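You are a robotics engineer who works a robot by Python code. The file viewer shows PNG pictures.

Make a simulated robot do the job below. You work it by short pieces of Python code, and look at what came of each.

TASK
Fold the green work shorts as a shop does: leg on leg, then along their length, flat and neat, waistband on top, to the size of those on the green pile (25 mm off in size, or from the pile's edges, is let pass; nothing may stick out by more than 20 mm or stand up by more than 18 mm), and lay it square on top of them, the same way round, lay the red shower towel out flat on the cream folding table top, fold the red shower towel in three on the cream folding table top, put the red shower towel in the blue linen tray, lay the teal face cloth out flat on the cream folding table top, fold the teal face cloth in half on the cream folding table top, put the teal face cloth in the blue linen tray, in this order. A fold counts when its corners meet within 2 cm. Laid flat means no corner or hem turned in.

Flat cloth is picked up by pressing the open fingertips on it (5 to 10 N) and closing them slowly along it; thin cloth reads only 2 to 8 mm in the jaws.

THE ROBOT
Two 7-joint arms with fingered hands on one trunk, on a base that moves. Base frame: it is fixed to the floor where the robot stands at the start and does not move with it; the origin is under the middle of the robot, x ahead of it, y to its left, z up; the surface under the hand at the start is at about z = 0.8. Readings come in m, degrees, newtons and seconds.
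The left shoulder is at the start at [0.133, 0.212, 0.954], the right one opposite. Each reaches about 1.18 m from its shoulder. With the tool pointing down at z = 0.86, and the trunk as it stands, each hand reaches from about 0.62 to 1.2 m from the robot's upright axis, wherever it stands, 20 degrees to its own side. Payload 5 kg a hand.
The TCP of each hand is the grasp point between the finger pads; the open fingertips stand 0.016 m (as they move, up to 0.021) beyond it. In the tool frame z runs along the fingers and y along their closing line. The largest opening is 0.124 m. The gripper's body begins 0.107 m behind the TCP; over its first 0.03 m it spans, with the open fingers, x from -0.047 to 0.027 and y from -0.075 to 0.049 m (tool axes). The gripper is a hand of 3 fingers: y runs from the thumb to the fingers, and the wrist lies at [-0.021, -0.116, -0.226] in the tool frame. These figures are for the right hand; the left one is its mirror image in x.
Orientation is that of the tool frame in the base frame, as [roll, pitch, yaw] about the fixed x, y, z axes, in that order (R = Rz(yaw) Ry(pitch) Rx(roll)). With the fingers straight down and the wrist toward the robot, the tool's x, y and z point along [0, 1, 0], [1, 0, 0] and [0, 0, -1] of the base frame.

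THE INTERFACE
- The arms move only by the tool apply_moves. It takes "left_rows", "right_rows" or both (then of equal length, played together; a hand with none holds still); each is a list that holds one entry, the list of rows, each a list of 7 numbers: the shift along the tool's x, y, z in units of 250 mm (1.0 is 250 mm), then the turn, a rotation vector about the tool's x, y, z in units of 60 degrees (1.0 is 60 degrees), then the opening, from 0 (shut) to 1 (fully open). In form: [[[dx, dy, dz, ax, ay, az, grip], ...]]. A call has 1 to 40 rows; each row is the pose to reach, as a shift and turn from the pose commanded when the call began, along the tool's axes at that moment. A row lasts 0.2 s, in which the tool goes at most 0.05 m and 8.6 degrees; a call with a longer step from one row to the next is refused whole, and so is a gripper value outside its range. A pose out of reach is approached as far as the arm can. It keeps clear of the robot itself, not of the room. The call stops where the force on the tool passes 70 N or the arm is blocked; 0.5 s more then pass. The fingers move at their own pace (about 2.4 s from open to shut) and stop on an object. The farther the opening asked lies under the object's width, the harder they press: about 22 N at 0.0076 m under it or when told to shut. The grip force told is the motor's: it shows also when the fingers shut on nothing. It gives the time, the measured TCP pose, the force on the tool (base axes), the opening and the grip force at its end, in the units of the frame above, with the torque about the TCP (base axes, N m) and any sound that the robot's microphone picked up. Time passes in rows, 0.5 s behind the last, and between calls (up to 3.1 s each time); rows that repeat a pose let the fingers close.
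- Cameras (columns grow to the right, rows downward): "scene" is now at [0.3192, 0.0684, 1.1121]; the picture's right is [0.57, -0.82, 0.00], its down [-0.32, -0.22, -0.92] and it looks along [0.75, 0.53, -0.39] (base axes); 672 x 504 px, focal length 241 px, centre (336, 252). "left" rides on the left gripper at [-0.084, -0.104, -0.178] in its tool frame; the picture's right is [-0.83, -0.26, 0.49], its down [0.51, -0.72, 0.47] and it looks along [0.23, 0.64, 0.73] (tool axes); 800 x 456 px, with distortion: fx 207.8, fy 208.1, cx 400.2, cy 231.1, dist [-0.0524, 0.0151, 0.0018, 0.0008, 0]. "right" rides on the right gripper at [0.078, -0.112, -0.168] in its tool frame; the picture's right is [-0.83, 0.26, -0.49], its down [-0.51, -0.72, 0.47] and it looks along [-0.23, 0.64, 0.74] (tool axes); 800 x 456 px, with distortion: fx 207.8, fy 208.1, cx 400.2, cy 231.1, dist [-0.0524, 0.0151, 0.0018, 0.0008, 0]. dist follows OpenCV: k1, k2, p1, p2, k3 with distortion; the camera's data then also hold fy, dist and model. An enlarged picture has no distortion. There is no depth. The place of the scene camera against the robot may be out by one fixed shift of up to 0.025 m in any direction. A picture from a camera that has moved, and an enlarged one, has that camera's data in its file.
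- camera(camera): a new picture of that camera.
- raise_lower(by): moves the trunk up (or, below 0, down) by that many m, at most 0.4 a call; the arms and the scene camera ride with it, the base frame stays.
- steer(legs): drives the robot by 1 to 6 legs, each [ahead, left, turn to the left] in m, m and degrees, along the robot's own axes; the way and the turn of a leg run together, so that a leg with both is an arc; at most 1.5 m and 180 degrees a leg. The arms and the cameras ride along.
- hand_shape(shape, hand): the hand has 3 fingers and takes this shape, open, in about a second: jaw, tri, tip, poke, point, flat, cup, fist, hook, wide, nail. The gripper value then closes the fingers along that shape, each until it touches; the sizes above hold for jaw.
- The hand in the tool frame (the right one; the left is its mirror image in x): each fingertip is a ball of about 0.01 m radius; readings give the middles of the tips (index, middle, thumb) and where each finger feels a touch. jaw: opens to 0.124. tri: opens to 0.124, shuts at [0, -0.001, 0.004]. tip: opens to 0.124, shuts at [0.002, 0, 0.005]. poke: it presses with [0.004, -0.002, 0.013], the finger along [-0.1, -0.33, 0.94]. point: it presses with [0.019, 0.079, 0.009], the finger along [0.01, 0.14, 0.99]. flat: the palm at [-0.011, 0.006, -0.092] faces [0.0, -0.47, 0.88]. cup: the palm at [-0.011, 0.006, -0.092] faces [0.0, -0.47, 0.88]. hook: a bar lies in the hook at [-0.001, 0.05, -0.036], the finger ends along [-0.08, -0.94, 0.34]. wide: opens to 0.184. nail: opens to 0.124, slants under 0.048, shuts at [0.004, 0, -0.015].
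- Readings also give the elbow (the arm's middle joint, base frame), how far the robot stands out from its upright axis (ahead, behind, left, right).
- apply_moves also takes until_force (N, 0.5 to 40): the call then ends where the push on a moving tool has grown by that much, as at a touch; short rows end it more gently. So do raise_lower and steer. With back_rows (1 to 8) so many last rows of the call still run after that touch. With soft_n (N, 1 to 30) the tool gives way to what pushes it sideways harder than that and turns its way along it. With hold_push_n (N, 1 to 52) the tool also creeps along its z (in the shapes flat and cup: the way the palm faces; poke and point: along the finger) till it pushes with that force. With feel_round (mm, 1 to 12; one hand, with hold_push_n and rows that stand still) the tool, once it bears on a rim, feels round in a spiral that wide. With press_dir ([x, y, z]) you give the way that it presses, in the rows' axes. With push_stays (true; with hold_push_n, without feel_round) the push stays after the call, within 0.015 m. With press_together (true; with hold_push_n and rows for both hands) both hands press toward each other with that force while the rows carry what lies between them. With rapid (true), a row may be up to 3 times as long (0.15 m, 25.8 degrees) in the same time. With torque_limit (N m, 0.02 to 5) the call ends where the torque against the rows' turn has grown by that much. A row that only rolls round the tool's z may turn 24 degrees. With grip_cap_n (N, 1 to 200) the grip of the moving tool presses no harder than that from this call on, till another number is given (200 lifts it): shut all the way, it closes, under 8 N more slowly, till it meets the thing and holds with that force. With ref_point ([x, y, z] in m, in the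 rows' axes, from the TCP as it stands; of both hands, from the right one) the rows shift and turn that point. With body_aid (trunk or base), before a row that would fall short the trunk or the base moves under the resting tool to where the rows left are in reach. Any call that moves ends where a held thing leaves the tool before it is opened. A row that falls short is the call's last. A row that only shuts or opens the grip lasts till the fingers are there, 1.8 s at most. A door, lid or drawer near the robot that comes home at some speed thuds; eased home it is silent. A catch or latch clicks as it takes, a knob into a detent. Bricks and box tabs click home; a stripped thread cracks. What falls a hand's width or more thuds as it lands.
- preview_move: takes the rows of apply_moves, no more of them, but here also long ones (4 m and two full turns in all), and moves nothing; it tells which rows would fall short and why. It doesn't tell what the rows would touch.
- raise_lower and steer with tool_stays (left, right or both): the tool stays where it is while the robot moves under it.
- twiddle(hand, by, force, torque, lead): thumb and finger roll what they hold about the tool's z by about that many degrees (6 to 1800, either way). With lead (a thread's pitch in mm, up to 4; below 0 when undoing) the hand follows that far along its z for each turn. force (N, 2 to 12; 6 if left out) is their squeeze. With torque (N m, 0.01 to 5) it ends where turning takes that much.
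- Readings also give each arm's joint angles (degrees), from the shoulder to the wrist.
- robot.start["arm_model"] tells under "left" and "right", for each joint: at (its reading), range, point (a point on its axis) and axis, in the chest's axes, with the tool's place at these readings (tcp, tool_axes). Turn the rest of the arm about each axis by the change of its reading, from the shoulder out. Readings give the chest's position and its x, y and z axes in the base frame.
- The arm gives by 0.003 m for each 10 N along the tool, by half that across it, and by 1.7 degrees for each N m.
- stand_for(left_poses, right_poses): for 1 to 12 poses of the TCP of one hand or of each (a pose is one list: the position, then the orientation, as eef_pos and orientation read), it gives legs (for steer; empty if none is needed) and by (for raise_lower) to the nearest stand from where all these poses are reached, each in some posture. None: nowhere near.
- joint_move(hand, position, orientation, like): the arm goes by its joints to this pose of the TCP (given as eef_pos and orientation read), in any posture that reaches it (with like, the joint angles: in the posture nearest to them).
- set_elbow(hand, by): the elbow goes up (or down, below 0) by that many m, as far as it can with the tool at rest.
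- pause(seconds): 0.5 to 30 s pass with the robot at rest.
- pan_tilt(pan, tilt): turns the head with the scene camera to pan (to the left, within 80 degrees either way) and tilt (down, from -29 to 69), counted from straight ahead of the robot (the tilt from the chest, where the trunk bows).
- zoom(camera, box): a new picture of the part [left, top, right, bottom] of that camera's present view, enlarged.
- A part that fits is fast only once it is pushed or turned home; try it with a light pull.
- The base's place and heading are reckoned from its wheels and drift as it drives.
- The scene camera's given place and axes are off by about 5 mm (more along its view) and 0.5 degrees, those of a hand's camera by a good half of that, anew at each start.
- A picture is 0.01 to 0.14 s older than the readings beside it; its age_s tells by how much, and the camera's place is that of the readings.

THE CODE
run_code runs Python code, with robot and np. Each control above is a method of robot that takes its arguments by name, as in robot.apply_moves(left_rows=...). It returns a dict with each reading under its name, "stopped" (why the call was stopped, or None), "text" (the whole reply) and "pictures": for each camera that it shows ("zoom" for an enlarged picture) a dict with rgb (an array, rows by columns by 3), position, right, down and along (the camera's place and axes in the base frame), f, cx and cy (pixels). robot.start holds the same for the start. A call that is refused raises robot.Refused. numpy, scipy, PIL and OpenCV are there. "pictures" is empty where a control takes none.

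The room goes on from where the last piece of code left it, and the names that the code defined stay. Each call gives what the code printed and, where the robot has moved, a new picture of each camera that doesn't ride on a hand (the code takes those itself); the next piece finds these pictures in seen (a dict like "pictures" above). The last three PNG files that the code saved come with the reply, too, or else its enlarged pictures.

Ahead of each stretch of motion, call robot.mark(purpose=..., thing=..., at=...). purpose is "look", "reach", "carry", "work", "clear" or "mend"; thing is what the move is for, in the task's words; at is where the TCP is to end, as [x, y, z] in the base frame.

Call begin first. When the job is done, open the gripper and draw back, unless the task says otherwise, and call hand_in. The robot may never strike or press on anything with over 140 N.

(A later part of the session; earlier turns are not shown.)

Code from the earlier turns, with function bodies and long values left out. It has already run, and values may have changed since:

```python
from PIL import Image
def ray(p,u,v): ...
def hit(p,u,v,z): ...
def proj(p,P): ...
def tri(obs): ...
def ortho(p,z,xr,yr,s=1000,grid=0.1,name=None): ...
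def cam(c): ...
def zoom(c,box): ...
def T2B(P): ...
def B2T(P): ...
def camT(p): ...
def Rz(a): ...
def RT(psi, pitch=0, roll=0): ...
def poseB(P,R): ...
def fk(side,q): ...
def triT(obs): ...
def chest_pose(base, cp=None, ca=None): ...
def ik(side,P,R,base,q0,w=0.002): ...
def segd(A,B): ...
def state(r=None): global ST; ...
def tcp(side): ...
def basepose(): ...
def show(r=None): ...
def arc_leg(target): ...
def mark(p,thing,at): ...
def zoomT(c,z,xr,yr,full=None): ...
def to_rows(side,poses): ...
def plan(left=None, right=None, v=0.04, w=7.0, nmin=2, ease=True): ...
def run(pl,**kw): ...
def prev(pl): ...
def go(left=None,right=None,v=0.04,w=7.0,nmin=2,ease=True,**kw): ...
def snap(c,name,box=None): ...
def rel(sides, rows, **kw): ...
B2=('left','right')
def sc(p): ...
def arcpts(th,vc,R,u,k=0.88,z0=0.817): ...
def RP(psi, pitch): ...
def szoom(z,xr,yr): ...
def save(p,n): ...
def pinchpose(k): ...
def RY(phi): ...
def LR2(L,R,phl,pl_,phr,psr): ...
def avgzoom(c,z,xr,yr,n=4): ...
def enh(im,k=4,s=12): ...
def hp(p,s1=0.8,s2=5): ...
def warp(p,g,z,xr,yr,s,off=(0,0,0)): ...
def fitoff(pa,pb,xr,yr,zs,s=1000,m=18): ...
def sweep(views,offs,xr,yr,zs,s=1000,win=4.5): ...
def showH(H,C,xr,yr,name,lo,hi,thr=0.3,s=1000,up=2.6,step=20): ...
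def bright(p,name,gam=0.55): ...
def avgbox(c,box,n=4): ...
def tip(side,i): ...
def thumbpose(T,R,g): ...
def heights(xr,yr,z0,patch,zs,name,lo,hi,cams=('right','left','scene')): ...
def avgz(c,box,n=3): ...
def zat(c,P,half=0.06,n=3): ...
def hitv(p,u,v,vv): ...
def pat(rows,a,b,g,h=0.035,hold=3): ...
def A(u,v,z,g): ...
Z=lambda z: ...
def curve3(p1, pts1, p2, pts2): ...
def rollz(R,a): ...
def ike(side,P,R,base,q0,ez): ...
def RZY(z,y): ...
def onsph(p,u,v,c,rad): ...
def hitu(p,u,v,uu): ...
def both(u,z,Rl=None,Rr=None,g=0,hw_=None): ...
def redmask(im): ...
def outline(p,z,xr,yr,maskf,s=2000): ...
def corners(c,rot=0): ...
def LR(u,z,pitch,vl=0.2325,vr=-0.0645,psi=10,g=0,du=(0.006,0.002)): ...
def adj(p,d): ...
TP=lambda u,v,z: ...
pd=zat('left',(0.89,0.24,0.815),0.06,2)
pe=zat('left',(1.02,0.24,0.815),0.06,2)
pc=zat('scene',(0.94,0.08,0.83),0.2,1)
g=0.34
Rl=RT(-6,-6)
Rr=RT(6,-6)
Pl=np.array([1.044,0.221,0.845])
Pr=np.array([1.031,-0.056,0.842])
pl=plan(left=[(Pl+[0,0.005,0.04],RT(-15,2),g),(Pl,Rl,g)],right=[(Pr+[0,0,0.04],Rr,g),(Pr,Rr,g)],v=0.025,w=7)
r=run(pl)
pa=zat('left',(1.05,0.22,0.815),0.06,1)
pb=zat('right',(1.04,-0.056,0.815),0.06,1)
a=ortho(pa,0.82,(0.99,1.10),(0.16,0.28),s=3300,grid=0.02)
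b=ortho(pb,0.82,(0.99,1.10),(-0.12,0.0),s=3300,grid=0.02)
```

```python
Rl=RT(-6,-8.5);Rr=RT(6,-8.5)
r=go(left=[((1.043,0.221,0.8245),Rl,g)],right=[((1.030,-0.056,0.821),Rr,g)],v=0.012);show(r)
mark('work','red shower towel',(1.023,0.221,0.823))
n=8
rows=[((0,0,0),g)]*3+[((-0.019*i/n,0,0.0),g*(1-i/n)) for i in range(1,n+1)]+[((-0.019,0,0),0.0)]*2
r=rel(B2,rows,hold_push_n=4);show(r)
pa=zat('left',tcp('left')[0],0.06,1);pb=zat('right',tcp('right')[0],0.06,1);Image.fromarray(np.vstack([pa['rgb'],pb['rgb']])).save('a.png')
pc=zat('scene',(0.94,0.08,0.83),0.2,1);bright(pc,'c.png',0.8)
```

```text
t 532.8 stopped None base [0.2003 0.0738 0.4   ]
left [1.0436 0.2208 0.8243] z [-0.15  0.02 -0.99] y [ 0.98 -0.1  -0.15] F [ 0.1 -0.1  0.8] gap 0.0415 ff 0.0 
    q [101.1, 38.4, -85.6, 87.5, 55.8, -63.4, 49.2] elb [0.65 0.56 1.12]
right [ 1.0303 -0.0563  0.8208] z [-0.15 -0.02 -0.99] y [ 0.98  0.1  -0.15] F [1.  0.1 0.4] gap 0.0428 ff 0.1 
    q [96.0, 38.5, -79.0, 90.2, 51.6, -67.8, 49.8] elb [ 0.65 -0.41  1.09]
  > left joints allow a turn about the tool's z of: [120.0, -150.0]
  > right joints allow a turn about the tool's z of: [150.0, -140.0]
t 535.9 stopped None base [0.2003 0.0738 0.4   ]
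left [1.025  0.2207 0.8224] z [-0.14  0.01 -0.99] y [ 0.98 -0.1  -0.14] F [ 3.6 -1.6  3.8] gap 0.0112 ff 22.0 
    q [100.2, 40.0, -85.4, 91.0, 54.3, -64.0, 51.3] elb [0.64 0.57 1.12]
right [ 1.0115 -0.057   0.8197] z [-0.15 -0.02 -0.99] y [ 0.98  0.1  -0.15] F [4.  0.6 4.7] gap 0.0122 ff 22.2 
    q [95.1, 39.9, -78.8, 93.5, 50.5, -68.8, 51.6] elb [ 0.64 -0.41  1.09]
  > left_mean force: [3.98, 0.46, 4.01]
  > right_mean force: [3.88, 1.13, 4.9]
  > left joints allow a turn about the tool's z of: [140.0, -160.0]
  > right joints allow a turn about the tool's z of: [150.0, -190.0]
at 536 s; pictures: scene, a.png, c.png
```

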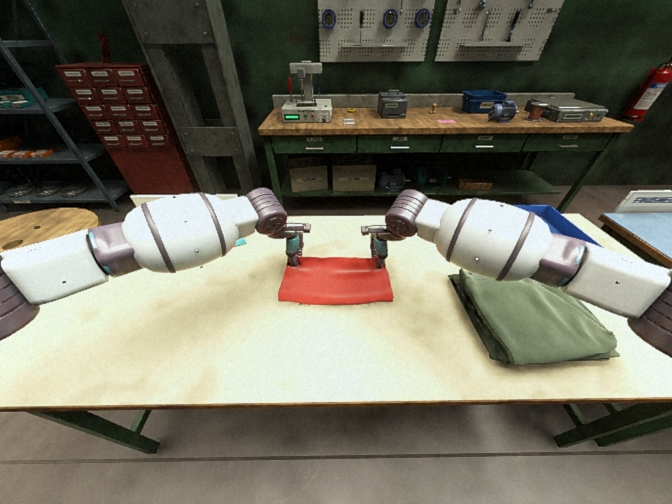

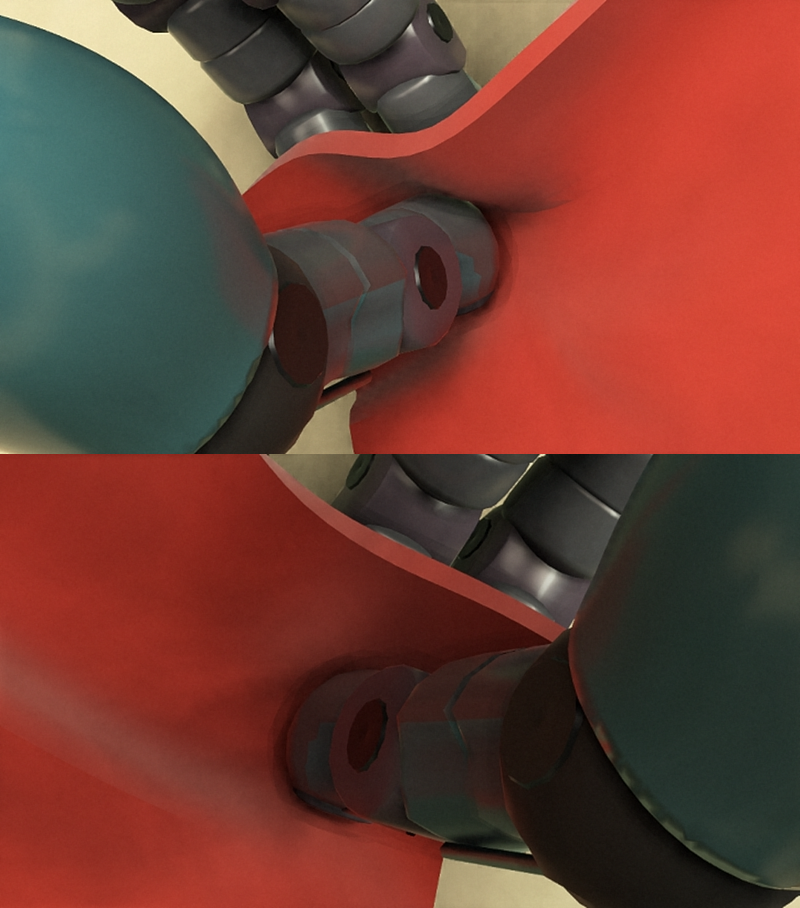

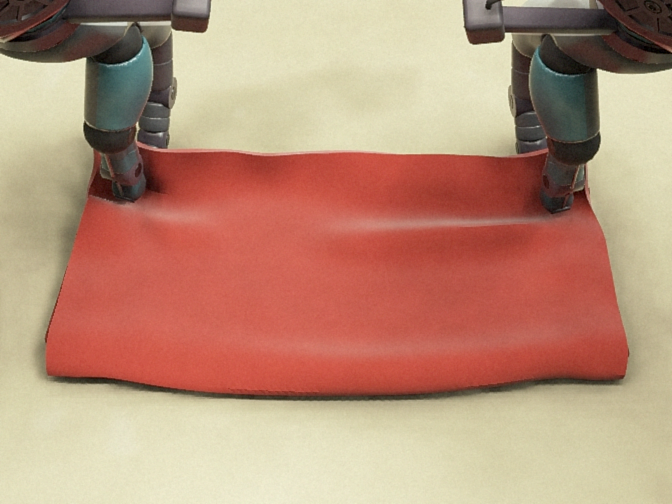

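```python
def LR2(u,z,pitch,vc_,psi=8,g=0,h=0.1395,du=(0.006,-0.006)): return ((u+du[0],vc_+h,z+0.002),RT(-psi,pitch),g),((u+du[1],vc_-h,z),RT(psi,pitch),g)
mark('carry','red shower towel',(0.95,0.221,1.08))
W=[LR2(1.005,0.875,-6,0.082),LR2(0.96,0.96,0,0.082),LR2(0.945,1.08,3,0.082)]
pl=plan(left=[w[0] for w in W],right=[w[1] for w in W],v=0.022,w=4);prev(pl)
r=run(pl);show(r)
pc=zat('scene',(0.945,0.08,1.0),0.2,1);bright(pc,'c.png',0.8)
pa=zat('left',tcp('left')[0]+[0,-0.03,-0.06],0.14,1);pb=zat('right',tcp('right')[0]+[0,0.03,-0.06],0.14,1);Image.fromarray(np.vstack([pa['rgb'],pb['rgb']])).save('a.png')
```

```text
rows 14 every row is in reach
left fingertips at the last pose, as now bent (base frame): [[0.84, 0.521, 1.077], [0.834, 0.545, 1.077], [0.815, 0.523, 1.079]]
right fingertips at the last pose, as now bent (base frame): [[0.914, 0.275, 1.074], [0.923, 0.253, 1.075], [0.894, 0.256, 1.077]]
t 539.5 stopped None base [0.2003 0.0738 0.4   ]
left [0.9512 0.2212 1.0808] z [ 0.05 -0.   -1.  ] y [ 0.99 -0.14  0.05] F [-0.2 -0.8 -0.5] gap 0.0107 ff 22.3 
    q [114.0, 49.8, -76.8, 113.8, 59.3, -77.6, 55.7] elb [0.6  0.63 1.22]
right [ 0.9386 -0.056   1.0782] z [ 0.05  0.01 -1.  ] y [0.99 0.14 0.05] F [ 0.4  0.9 -0.8] gap 0.0082 ff 22.2 
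    q [108.1, 48.9, -69.8, 116.2, 56.6, -82.4, 56.7] elb [ 0.61 -0.47  1.19]
  > left joints allow a turn about the tool's z of: [210.0, -140.0]
  > right joints allow a turn about the tool's z of: [120.0, -220.0]
at 542 s; pictures: scene, c.png, a.png
```

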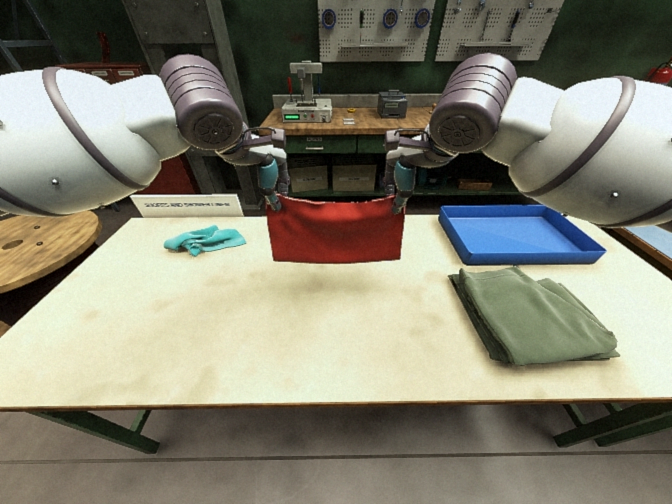

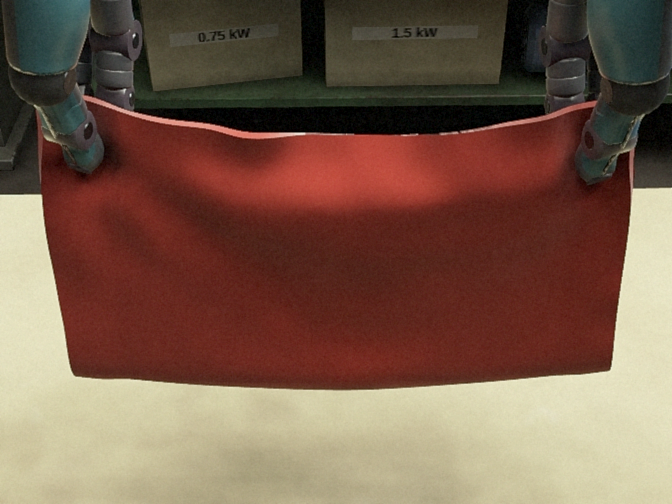

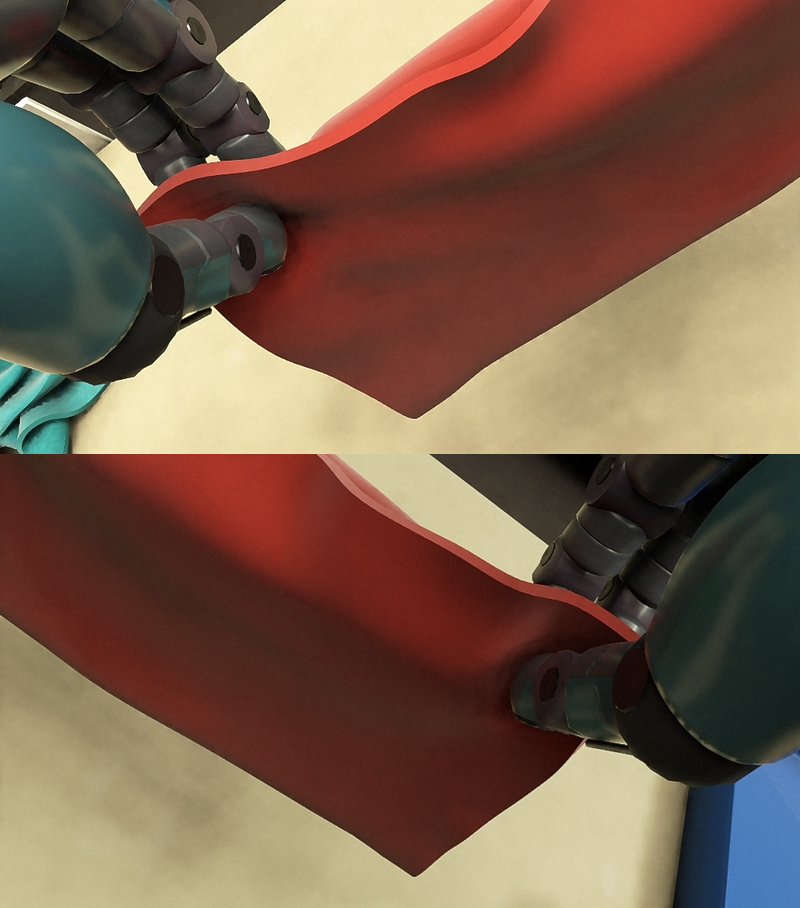

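```python
mark('carry','red shower towel',(1.045,-0.43,1.08))
r=robot.steer(legs=[arc_leg((0.29,-0.575,0.3))]);show(r)
p=szoom(0.86,(0.62,1.32),(-0.85,-0.25));ortho(p,0.86,(0.62,1.32),(-0.85,-0.25),s=1200,grid=0.05,name='a.png');pT=p
pa=camT(cam('left'));pb=camT(cam('right'));Image.fromarray(np.vstack([pa['rgb'],pb['rgb']])).save('b.png')
```

```text
t 547.5 stopped None base [ 0.2885 -0.5696  1.1   ]
left [ 1.0431 -0.4193  1.08  ] z [ 0.05  0.   -1.  ] y [ 0.99 -0.14  0.05] F [-0.  -0.9 -0.4] gap 0.0107 ff 22.0 
    q [113.9, 49.8, -76.8, 113.8, 59.3, -77.6, 55.7] elb [ 0.69 -0.01  1.22]
right [ 1.0313 -0.6967  1.0776] z [ 0.05  0.01 -1.  ] y [0.99 0.14 0.05] F [ 0.7  0.6 -0.5] gap 0.0082 ff 22.0 
    q [108.1, 48.9, -69.8, 116.2, 56.6, -82.4, 56.7] elb [ 0.71 -1.11  1.19]
at 549 s; pictures: scene, a.png, b.png
```

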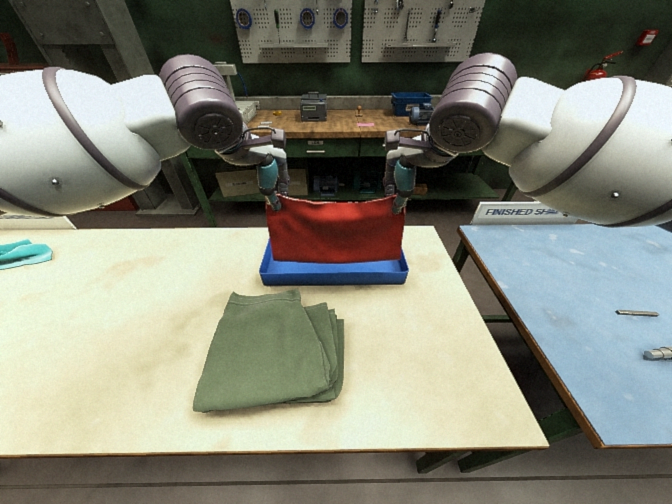

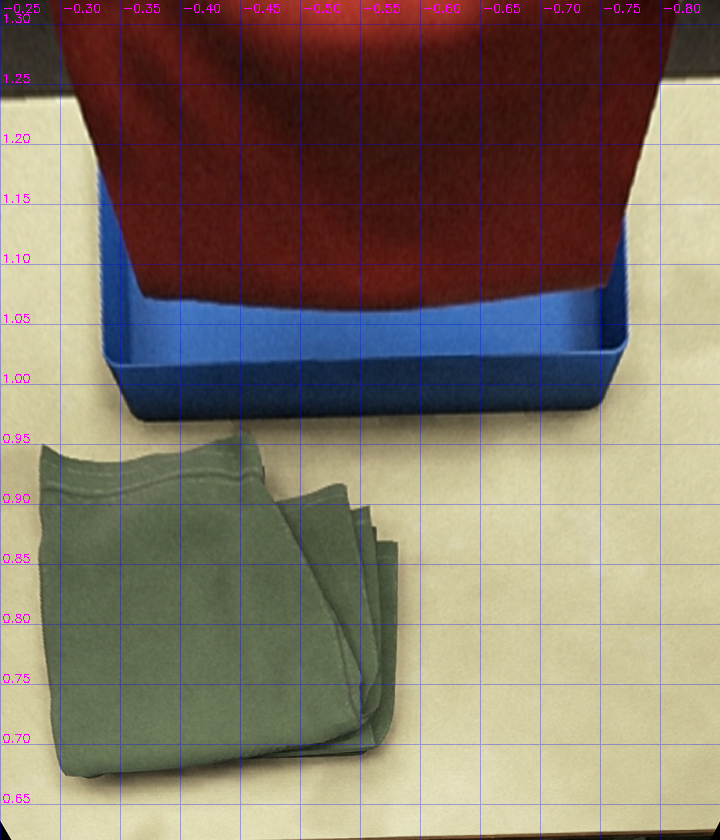

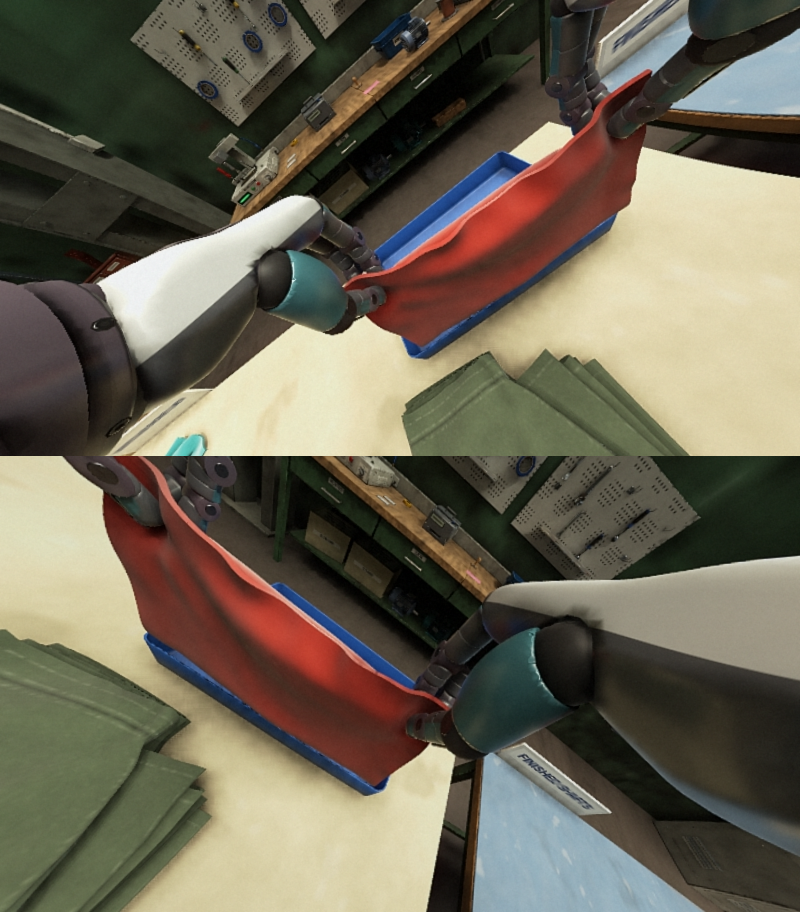

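```python
vcT=-0.5455
def LR3(u,z,pitch,g=0): return ((u+0.006,vcT+0.1395,z+0.002),RT(-6,pitch),g),((u+0.003,vcT-0.1395,z),RT(9,pitch),g)
mark('carry','red shower towel',(1.185,vcT+0.14,0.89))
W=[LR3(1.078,1.03,2),LR3(1.085,0.965,0),LR3(1.13,0.932,-6),LR3(1.178,0.888,-10)]
pl=plan(left=[w[0] for w in W],right=[w[1] for w in W],v=0.02,w=4);prev(pl)
r=run(pl);show(r)
pc=zat('scene',(1.15,-0.55,0.84),0.25,1);bright(pc,'c.png',0.8)
pa=zat('left',tcp('left')[0]+[-0.02,-0.02,-0.05],0.16,1);pb=zat('right',tcp('right')[0]+[-0.02,0.02,-0.05],0.16,1);Image.fromarray(np.vstack([pa['rgb'],pb['rgb']])).save('a.png')
```

```text
rows 15 every row is in reach
left fingertips at the last pose, as now bent (base frame): [[1.266, 0.007, 0.883], [1.259, 0.031, 0.884], [1.243, 0.009, 0.891]]
right fingertips at the last pose, as now bent (base frame): [[1.349, -0.237, 0.881], [1.358, -0.259, 0.883], [1.331, -0.255, 0.889]]
t 552.1 stopped None base [ 0.2885 -0.5695  1.1   ]
left [ 1.1841 -0.4057  0.8905] z [-0.17  0.02 -0.99] y [ 0.98 -0.1  -0.17] F [-0.2 -1.2 -0.1] gap 0.0085 ff 21.4 
    q [104.8, 35.1, -81.6, 78.8, 62.6, -67.4, 39.7] elb [ 0.76 -0.11  1.15]
right [ 1.1808 -0.684   0.8882] z [-0.17 -0.03 -0.99] y [ 0.97  0.16 -0.17] F [ 0.6  1.5 -0.4] gap 0.0079 ff 22.5 
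    q [101.1, 33.0, -76.0, 79.7, 58.8, -70.6, 38.8] elb [ 0.77 -1.01  1.12]
  > left joints allow a turn about the tool's z of: [100.0, -120.0]
  > right joints allow a turn about the tool's z of: [120.0, -100.0]
at 552 s; pictures: scene, c.png, a.png
```

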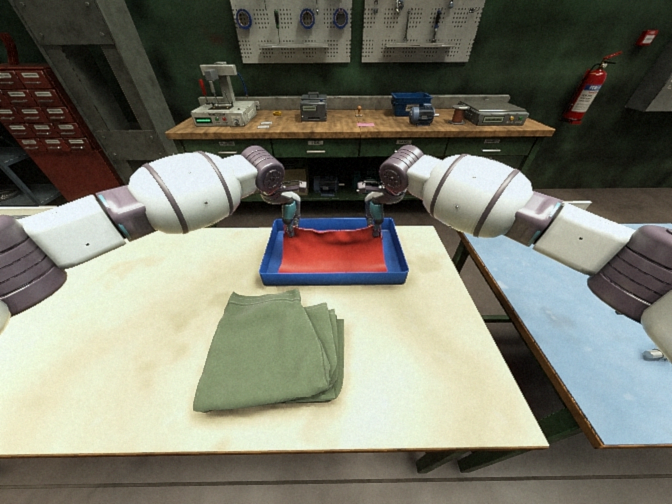

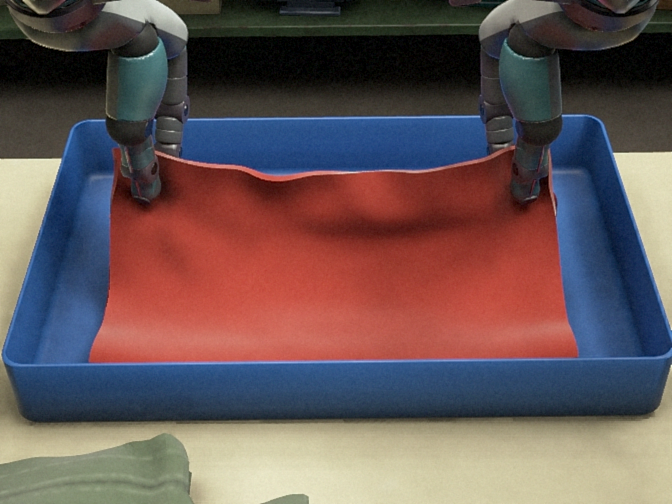

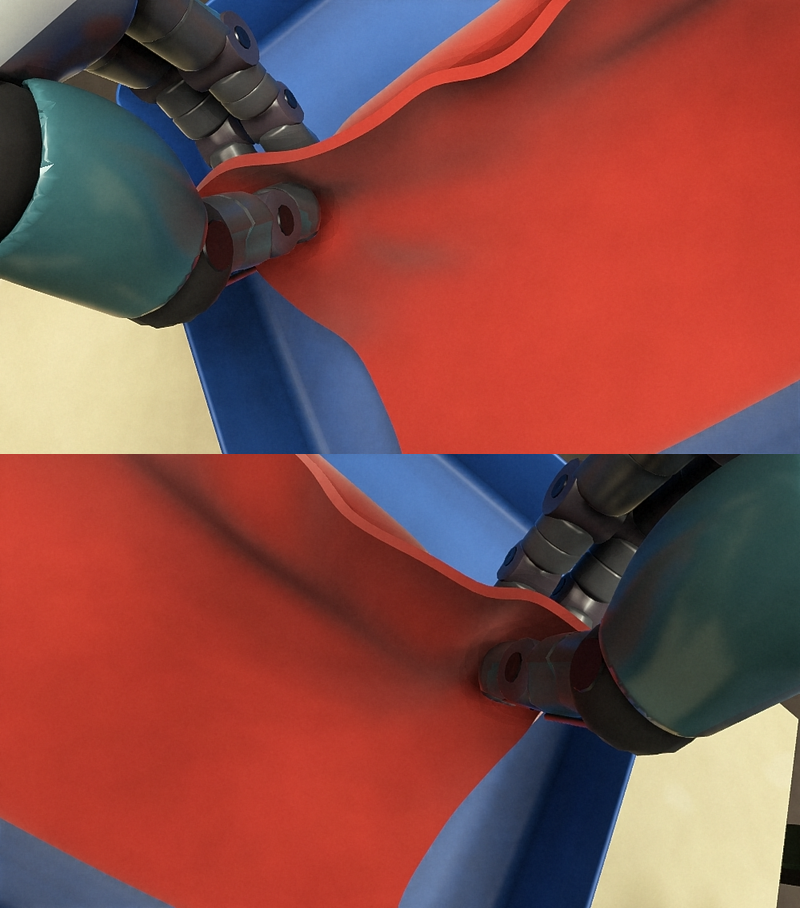

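```python
print('near nose',hit(pa,730,415,0.815).round(3),hit(pb,90,410,0.815).round(3))
print('far rim',hit(pc,100,119,0.86).round(3),hit(pc,570,115,0.86).round(3),'near rim',hit(pc,30,364,0.86).round(3),hit(pc,640,358,0.86).round(3))
```

```text
near nose [ 1.059 -0.488  0.815] [ 1.055 -0.616  0.815]
far rim [ 1.293 -0.351  0.86 ] [ 1.304 -0.743  0.86 ] near rim [ 1.016 -0.357  0.86 ] [ 1.026 -0.749  0.86 ]
at 552 s; pictures: none, as the robot has not moved
```

```python
mark('carry','red shower towel',(1.21,vcT+0.14,0.84))
W=[LR3(1.203,0.838,-16)]
r=go(left=[w[0] for w in W],right=[w[1] for w in W],v=0.014,w=4);show(r)
mark('clear','red shower towel',(1.22,vcT+0.14,0.92))
wp={}
for s,ps in(('left',-6),('right',9)):
    T=tip(s,2);R1=RT(ps,-16)
    wp[s]=[thumbpose(T+[0.0,0,0.003],R1,0.2),thumbpose(T+[0.002,0,0.010],RT(ps,-12),0.32),thumbpose(T+[0.008,0,0.03],RT(ps,-6),0.34),thumbpose(T+[0.0,0,0.08],RT(ps,2),0.34)]
pl=plan(left=wp['left'],right=wp['right'],v=0.01,w=3);print(len(pl['left']))
r=run(pl);show(r)
pc=zat('scene',(1.15,-0.55,0.84),0.22,1);bright(pc,'c.png',0.8)
pa=zat('left',(1.2,-0.41,0.82),0.10,1);pb=zat('right',(1.2,-0.69,0.82),0.10,1);Image.fromarray(np.vstack([pa['rgb'],pb['rgb']])).save('a.png')
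```

```text
t 553.9 stopped None base [ 0.2885 -0.5694  1.1   ]
left [ 1.2086 -0.4054  0.8396] z [-0.27  0.02 -0.96] y [ 0.96 -0.1  -0.28] F [-0.  -1.6  0.4] gap 0.0084 ff 21.9 
    q [103.4, 28.8, -82.4, 65.1, 67.8, -67.1, 31.9] elb [ 0.78 -0.15  1.13]
right [ 1.2052 -0.6847  0.8385] z [-0.27 -0.04 -0.96] y [ 0.95  0.15 -0.28] F [0.9 1.5 0.2] gap 0.0078 ff 22.4 
    q [99.8, 27.0, -75.9, 66.4, 62.8, -70.4, 31.2] elb [ 0.79 -0.96  1.11]
  > left joints allow a turn about the tool's z of: [70.0, -90.0]
  > right joints allow a turn about the tool's z of: [90.0, -70.0]
12
t 557.0 stopped None base [ 0.2885 -0.5694  1.1   ]
left [ 1.2293 -0.4087  0.9241] z [ 0.04 -0.   -1.  ] y [ 0.99 -0.1   0.04] F [-0.3  0.6 -0.2] gap 0.0406 ff 0.0 
    q [105.5, 35.6, -81.1, 79.9, 53.8, -59.9, 44.2] elb [ 0.76 -0.1   1.15]
right [ 1.2262 -0.6804  0.9233] z [ 0.03  0.   -1.  ] y [0.99 0.15 0.03] F [ 0.3 -0.2 -0.6] gap 0.0403 ff 0.0 
    q [102.0, 33.6, -75.6, 80.5, 51.2, -62.9, 42.1] elb [ 0.77 -1.01  1.13]
  > left joints allow a turn about the tool's z of: [100.0, -120.0]
  > right joints allow a turn about the tool's z of: [130.0, -100.0]
at 557 s; pictures: scene, c.png, a.png
```

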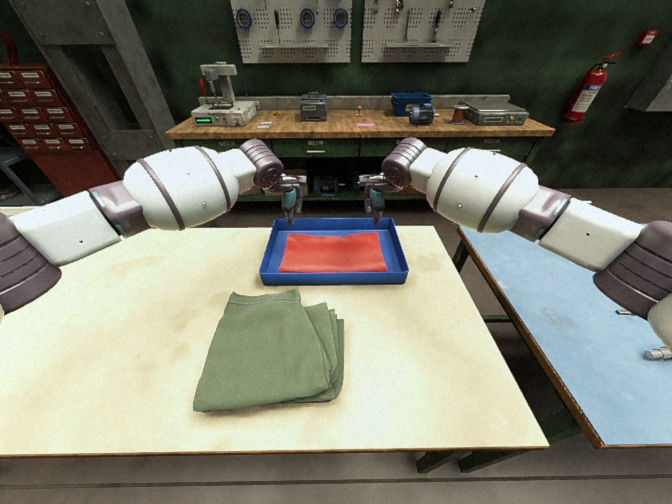

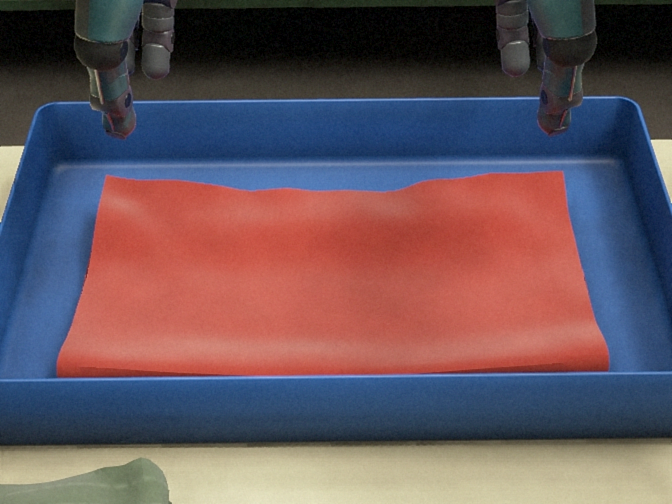

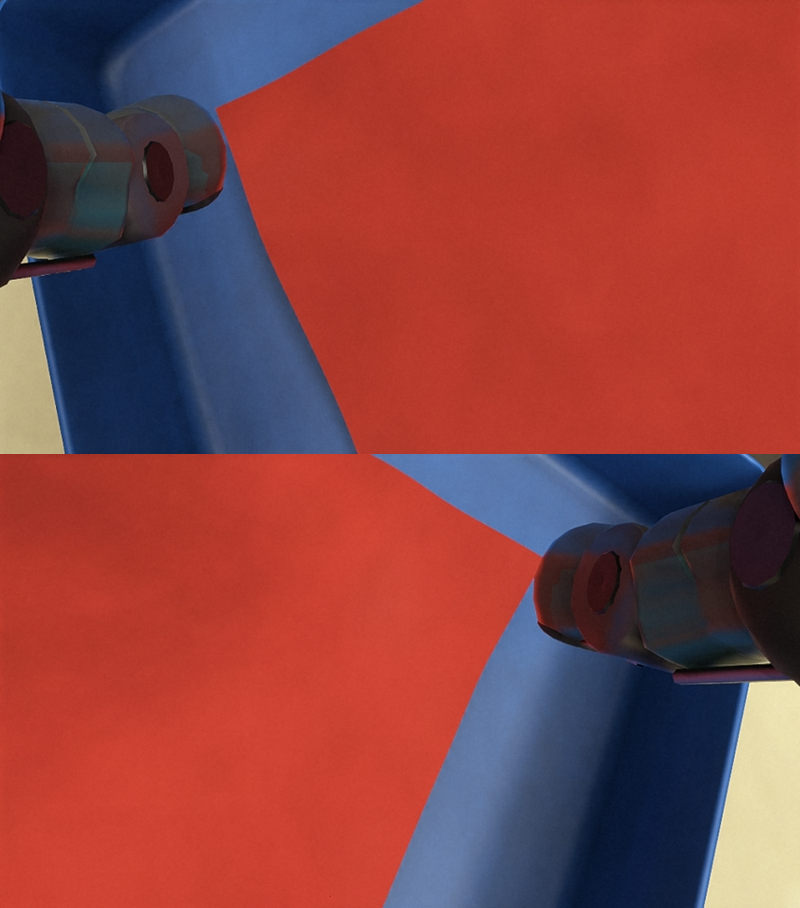

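```python
mark('look','red shower towel',(1.25,-0.285,0.925))
pl=plan(left=[((1.25,-0.285,0.925),RT(-52,26),0.34)],right=[((1.25,-0.81,0.925),RT(55,26),0.34)],v=0.03,w=7);prev(pl)
r=run(pl);show(r)
pa=zat('left',(1.225,-0.39,0.82),0.045,2);pb=zat('right',(1.225,-0.71,0.82),0.045,2);Image.fromarray(np.vstack([pa['rgb'],pb['rgb']])).save('a.png')
pd=zat('left',(1.07,-0.39,0.82),0.045,2);pe=zat('right',(1.07,-0.71,0.82),0.045,2);Image.fromarray(np.vstack([pd['rgb'],pe['rgb']])).save('b.png')
pc=zat('scene',(1.15,-0.55,0.84),0.22,1);bright(pc,'c.png',0.8)
```

```text
rows 9 every row is in reach
left fingertips at the last pose, as now bent (base frame): [[1.294, 0.124, 0.934], [1.307, 0.146, 0.934], [1.251, 0.163, 0.908]]
right fingertips at the last pose, as now bent (base frame): [[1.448, -0.315, 0.934], [1.472, -0.322, 0.934], [1.441, -0.373, 0.908]]
t 559.3 stopped None base [ 0.2884 -0.5693  1.1   ]
left [ 1.2494 -0.2847  0.9249] z [ 0.27 -0.35 -0.9 ] y [ 0.55 -0.71  0.44] F [-0.1  0.4 -0.4] gap 0.0406 ff 0.0 
    q [91.2, 42.0, -58.5, 60.0, 117.9, -48.1, -60.6] elb [ 0.7  -0.05  1.08]
right [ 1.2502 -0.8105  0.9254] z [ 0.26  0.36 -0.9 ] y [0.51 0.74 0.44] F [ 0.3  0.4 -0.3] gap 0.0403 ff 0.0 
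    q [88.8, 40.8, -53.9, 62.0, 113.2, -49.6, -59.2] elb [ 0.71 -1.07  1.07]
  > left joints allow a turn about the tool's z of: [50.0, -30.0]
  > right joints allow a turn about the tool's z of: [30.0, -50.0]
at 559 s; pictures: scene, a.png, b.png, c.png
```

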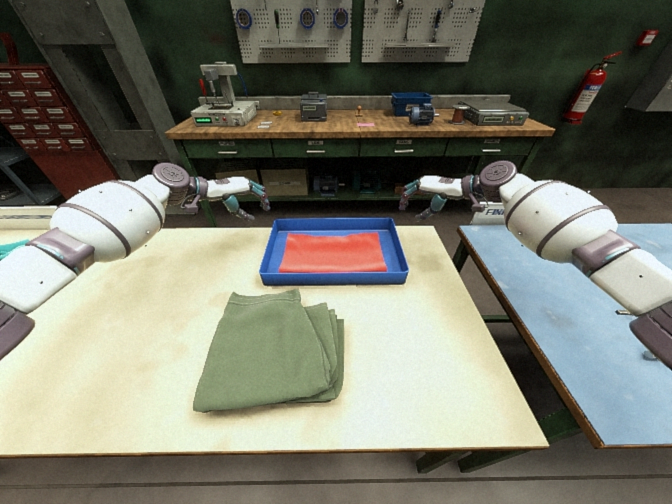

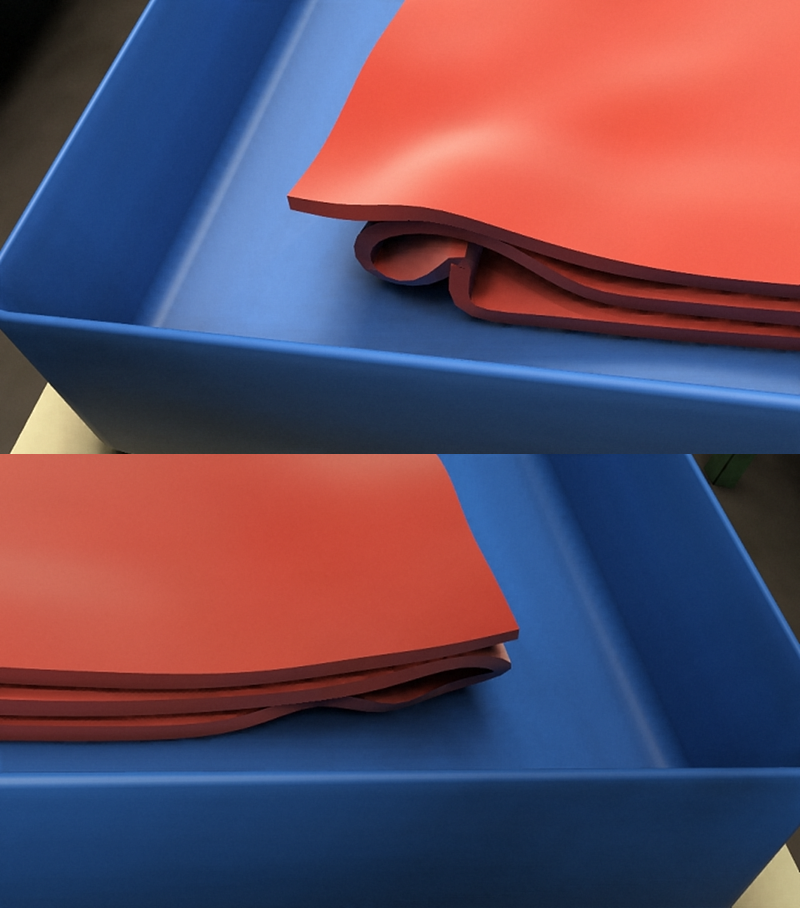

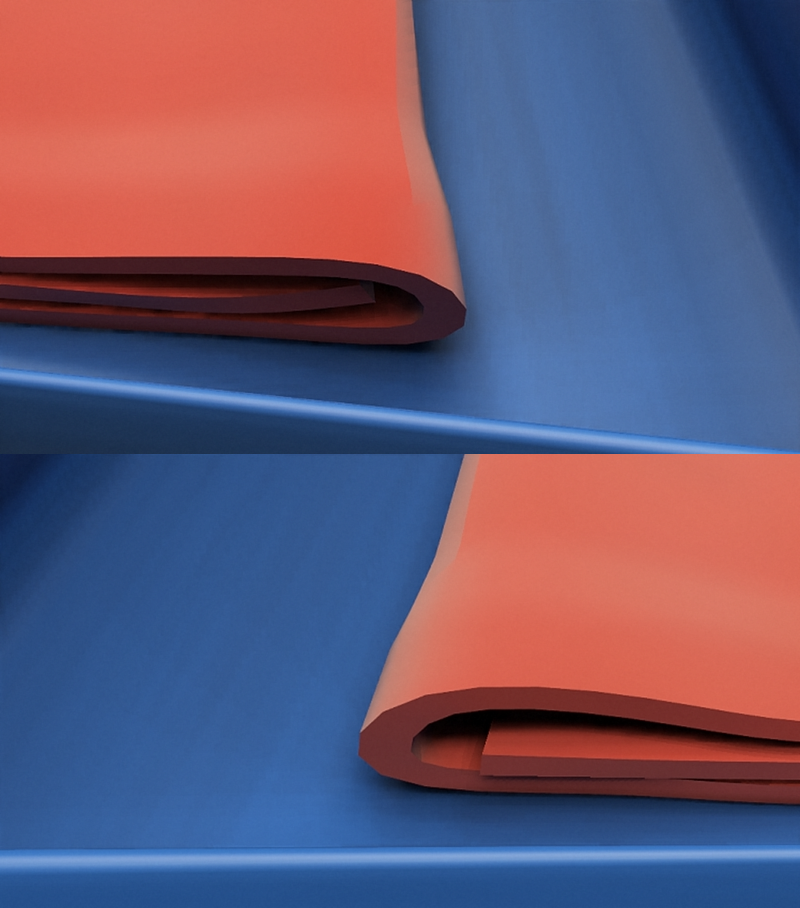

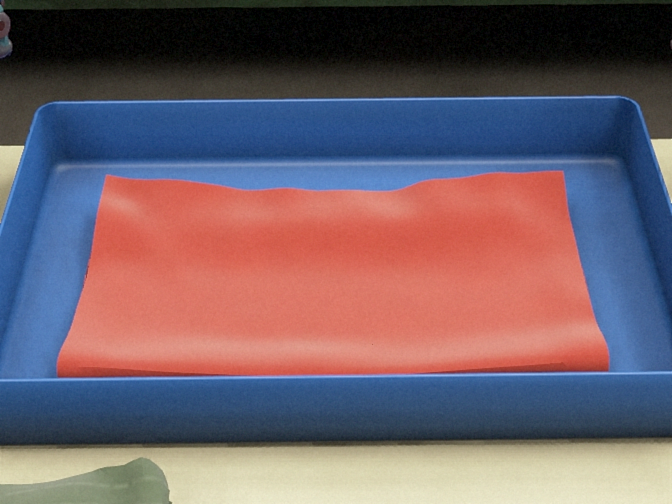

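```python
dL=(-0.010,-0.005,0);dR=(-0.001,-0.004,0)
A=adj(pa,dL);Dd=adj(pd,dL)
tc=tri([(A,289,200),(pc,105,176)]);print('L top corner',tc)
vv=tc[0][1]
for n,(u,v) in dict(top=(289,203),nose1=(355,248),loopbot=(405,283),pleat=(456,262),pleatfoot=(462,312),innertop=(440,230)).items(): print(n,hitv(A,u,v,vv).round(4),hitv(A,u,v,vv+0.006).round(4))
n2=tri([(Dd,465,315),(pc,57,365)]);print('L nose2',n2, 'inner tip',hitv(Dd,374,295,n2[0][1]-0.002).round(4))
Bb=adj(pb,dR);E=adj(pe,dR)
tc=tri([(Bb,518,178),(pc,564,171)]);print('R top corner',tc,'nose1',hitv(Bb,510,210,tc[0][1]).round(4))
n2=tri([(E,360,293),(pc,608,362)]);print('R nose2',n2,'inner tip',hitv(E,482,312,n2[0][1]).round(4))
```

```text
L top corner (array([ 1.2307, -0.3855,  0.8392]), [0.0001, 0.0001])
top [ 1.2313 -0.3855  0.8382] [ 1.2247 -0.3795  0.8455]
nose1 [ 1.2213 -0.3855  0.8219] [ 1.215  -0.3795  0.8298]
loopbot [ 1.2139 -0.3855  0.8093] [ 1.2079 -0.3795  0.8177]
pleat [ 1.1965 -0.3855  0.8188] [ 1.1911 -0.3795  0.8269]
pleatfoot [ 1.2035 -0.3855  0.7994] [ 1.1979 -0.3795  0.8082]
innertop [ 1.1952 -0.3855  0.8302] [ 1.1899 -0.3795  0.8378]
L nose2 (array([ 1.0575, -0.3797,  0.8239]), [0.0035, 0.0035]) inner tip [ 1.0643 -0.3817  0.8201]
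R top corner (array([ 1.2447, -0.7111,  0.8351]), [0.0005, 0.0005]) nose1 [ 1.2475 -0.7111  0.824 ]
R nose2 (array([ 1.0712, -0.7213,  0.8178]), [0.0025, 0.0025]) inner tip [ 1.0795 -0.7213  0.812 ]
at 559 s; pictures: none, as the robot has not moved
```

```python
for z in(0.812,0.816,0.82): print(z,'L nose2',hit(Dd,465,315,z).round(4),'tip',hit(Dd,374,295,z).round(4),'R nose2',hit(E,360,293,z).round(4),'tip',hit(E,482,312,z).round(4))
pf=zat('left',(1.14,-0.39,0.82),0.13,2);pg=zat('right',(1.14,-0.71,0.82),0.13,2);Image.fromarray(np.vstack([pf['rgb'],pg['rgb']])).save('a.png')
```

```text
0.812 L nose2 [ 1.0554 -0.3851  0.812 ] tip [ 1.0648 -0.3876  0.812 ] R nose2 [ 1.0688 -0.7186  0.812 ] tip [ 1.0795 -0.7213  0.812 ]
0.816 L nose2 [ 1.0553 -0.3822  0.816 ] tip [ 1.0646 -0.3847  0.816 ] R nose2 [ 1.0695 -0.7222  0.816 ] tip [ 1.0801 -0.7248  0.816 ]
0.82 L nose2 [ 1.0553 -0.3794  0.82  ] tip [ 1.0643 -0.3818  0.82  ] R nose2 [ 1.0702 -0.7258  0.82  ] tip [ 1.0806 -0.7284  0.82  ]
at 559 s; pictures: a.png
```

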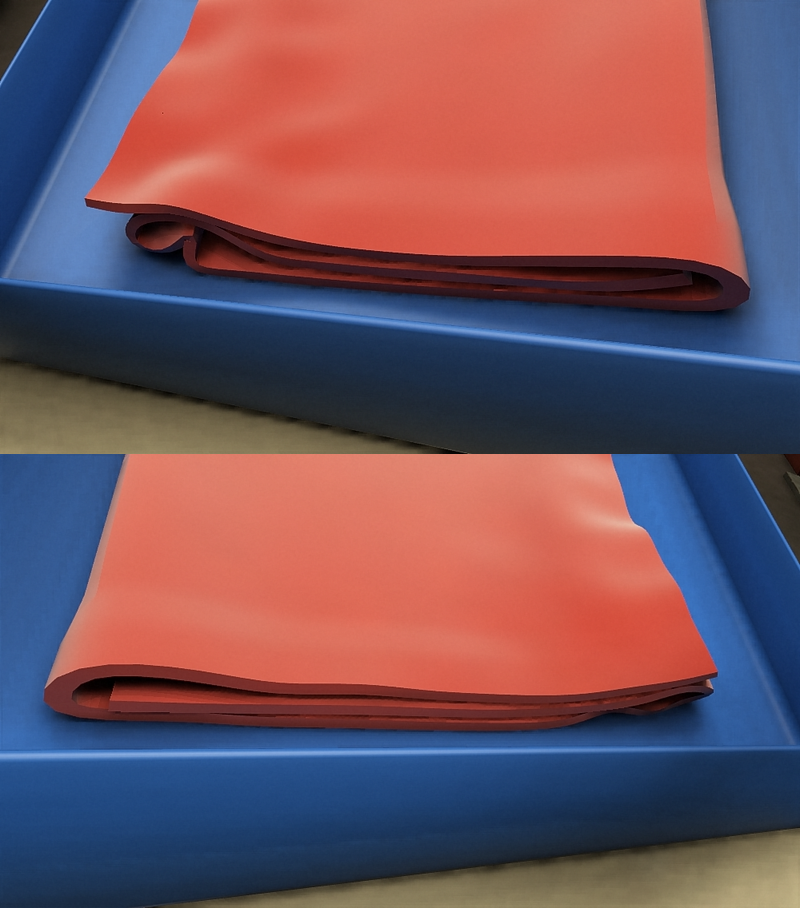

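```python
mark('mend','red shower towel',(1.176,-0.408,0.835))
R=RT(-4,1);T0=np.array([1.159,-0.4065,0.0])
TPz=lambda z,g:thumbpose(T0+[0,0,z],R,g)
pl=plan(left=[((1.19,-0.385,0.915),RT(-15,6),0.15),TPz(0.865,0.1),TPz(0.834,0.1)],v=0.025,w=7);prev(pl)
r=run(pl);show(r)
r=rel(['left'],[((0,0,0),0.1)]*4,hold_push_n=4);show(r);print([tip('left',i).round(4) for i in range(3)])
mark('mend','red shower towel',(1.199,-0.41,0.83))
n=8;y=R[:,1]*[1,1,0]
rows=[(y*0.061*0.375*i/n,0.1+0.375*i/n) for i in range(1,n+1)];rows+=rows[-1:]*2
r=rel(['left'],rows,hold_push_n=5);show(r);print([tip('left',i).round(4) for i in range(3)])
pa=zat('left',tcp('left')[0],0.07,1);bright(pa,'a.png',0.8)
```

```text
rows 11 every row is in reach
left fingertips at the last pose, as now bent (base frame): [[1.277, 0.007, 0.833], [1.27, 0.032, 0.833], [1.214, -0.001, 0.833]]
t 562.0 stopped None base [ 0.2885 -0.5694  1.1   ]
left [ 1.176  -0.4084  0.8382] z [ 0.02  0.   -1.  ] y [ 1.   -0.07  0.02] F [-0.5  0.1  0.6] gap 0.0127 ff 0.0 
    q [101.2, 39.0, -86.1, 87.0, 47.1, -57.1, 54.4] elb [ 0.74 -0.08  1.12]
right [ 1.2502 -0.8108  0.9253] z [ 0.26  0.35 -0.9 ] y [0.51 0.74 0.44] F [ 0.4  0.5 -0.3] gap 0.0403 ff 0.1 
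    q [88.9, 40.8, -54.0, 62.0, 113.1, -49.5, -58.9] elb [ 0.71 -1.07  1.07]
  > left joints allow a turn about the tool's z of: [130.0, -150.0]
t 563.4 stopped None base [ 0.2885 -0.5694  1.1   ]
left [ 1.1757 -0.4082  0.8349] z [ 0.02 -0.   -1.  ] y [ 1.   -0.07  0.02] F [-0.   0.2  1.6] gap 0.0124 ff 0.1 
    q [101.0, 39.0, -86.1, 86.9, 46.8, -56.9, 54.4] elb [ 0.74 -0.08  1.12]
right [ 1.25   -0.8106  0.9251] z [ 0.26  0.35 -0.9 ] y [0.51 0.74 0.44] F [ 0.5  0.6 -0.3] gap 0.0403 ff 0.1 
    q [88.8, 40.8, -54.0, 62.0, 113.1, -49.5, -58.9] elb [ 0.71 -1.07  1.07]
  > left_mean force: [-0.24, 0.03, 1.38]
  > right_mean force: [0.28, 0.69, -0.26]
  > left joints allow a turn about the tool's z of: [130.0, -150.0]
[array([ 1.1914, -0.419 ,  0.8317]), array([ 1.1922, -0.3946,  0.8304]), array([ 1.1594, -0.4072,  0.8307])]
t 565.9 stopped None base [ 0.2885 -0.5694  1.1   ]
left [ 1.1992 -0.4096  0.8292] z [ 0.02 -0.   -1.  ] y [ 1.   -0.07  0.02] F [ 0.4 -0.   1.6] gap 0.0422 ff 6.6 
    q [100.8, 36.6, -85.6, 82.0, 48.1, -55.5, 51.8] elb [ 0.75 -0.09  1.12]
right [ 1.2503 -0.8108  0.925 ] z [ 0.26  0.35 -0.9 ] y [0.51 0.74 0.44] F [ 0.5  0.7 -0.3] gap 0.0403 ff 0.0 
    q [88.9, 40.8, -54.0, 62.0, 113.1, -49.5, -58.9] elb [ 0.71 -1.07  1.07]
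  > left_mean force: [-0.53, -0.18, 1.54]
  > right_mean force: [0.35, 0.75, -0.2]
  > left joints allow a turn about the tool's z of: [110.0, -130.0]
[array([ 1.2247, -0.4214,  0.8258]), array([ 1.2331, -0.397 ,  0.8262]), array([ 1.1816, -0.4097,  0.8271])]
at 566 s; pictures: scene, a.png
```

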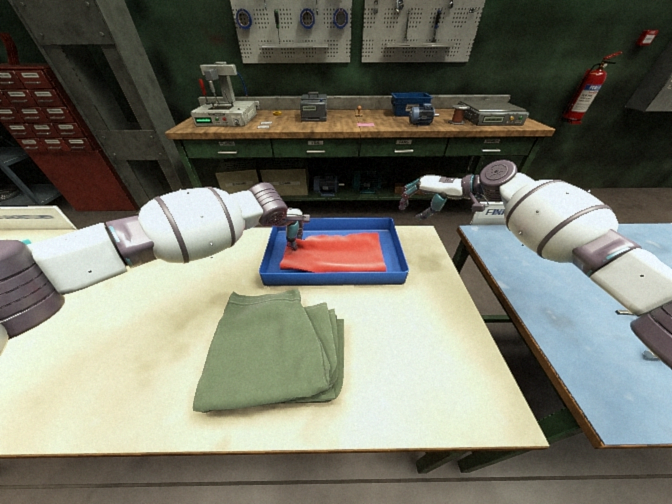

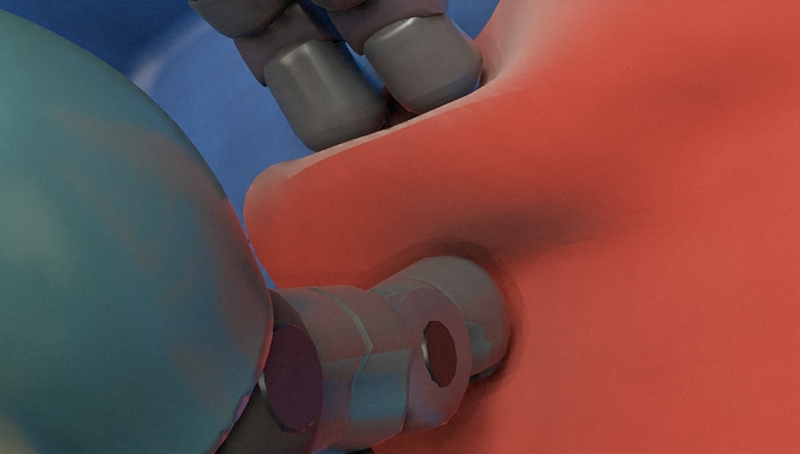

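```python
mark('look','red shower towel',(1.25,-0.285,0.925))
P=tcp('left')[0]
r=go(left=[(P+[0,0,0.03],R,0.475),((1.21,-0.39,0.915),RT(-15,6),0.4),((1.25,-0.285,0.925),RT(-52,26),0.34)],v=0.025,w=7);show(r)
pf=zat('left',(1.15,-0.39,0.82),0.13,2);pa=zat('left',(1.225,-0.39,0.82),0.045,2);Image.fromarray(np.vstack([pf['rgb'],pa['rgb']])).save('a.png')
pc=zat('scene',(1.15,-0.55,0.84),0.22,1);bright(pc,'c.png',0.8)
```

```text
t 569.2 stopped None base [ 0.2885 -0.5694  1.1   ]
left [ 1.2493 -0.2854  0.9242] z [ 0.27 -0.34 -0.9 ] y [ 0.55 -0.71  0.44] F [-0.2  0.4 -0.3] gap 0.0436 ff 0.1 
    q [91.9, 42.5, -60.4, 60.5, 118.9, -46.9, -60.8] elb [ 0.7  -0.05  1.09]
right [ 1.2502 -0.8106  0.9251] z [ 0.26  0.35 -0.9 ] y [0.51 0.74 0.44] F [ 0.5  0.8 -0.5] gap 0.0403 ff 0.0 
    q [88.8, 40.8, -54.0, 62.0, 113.1, -49.5, -58.9] elb [ 0.71 -1.07  1.07]
  > left joints allow a turn about the tool's z of: [50.0, -20.0]
at 569 s; pictures: scene, a.png, c.png
```

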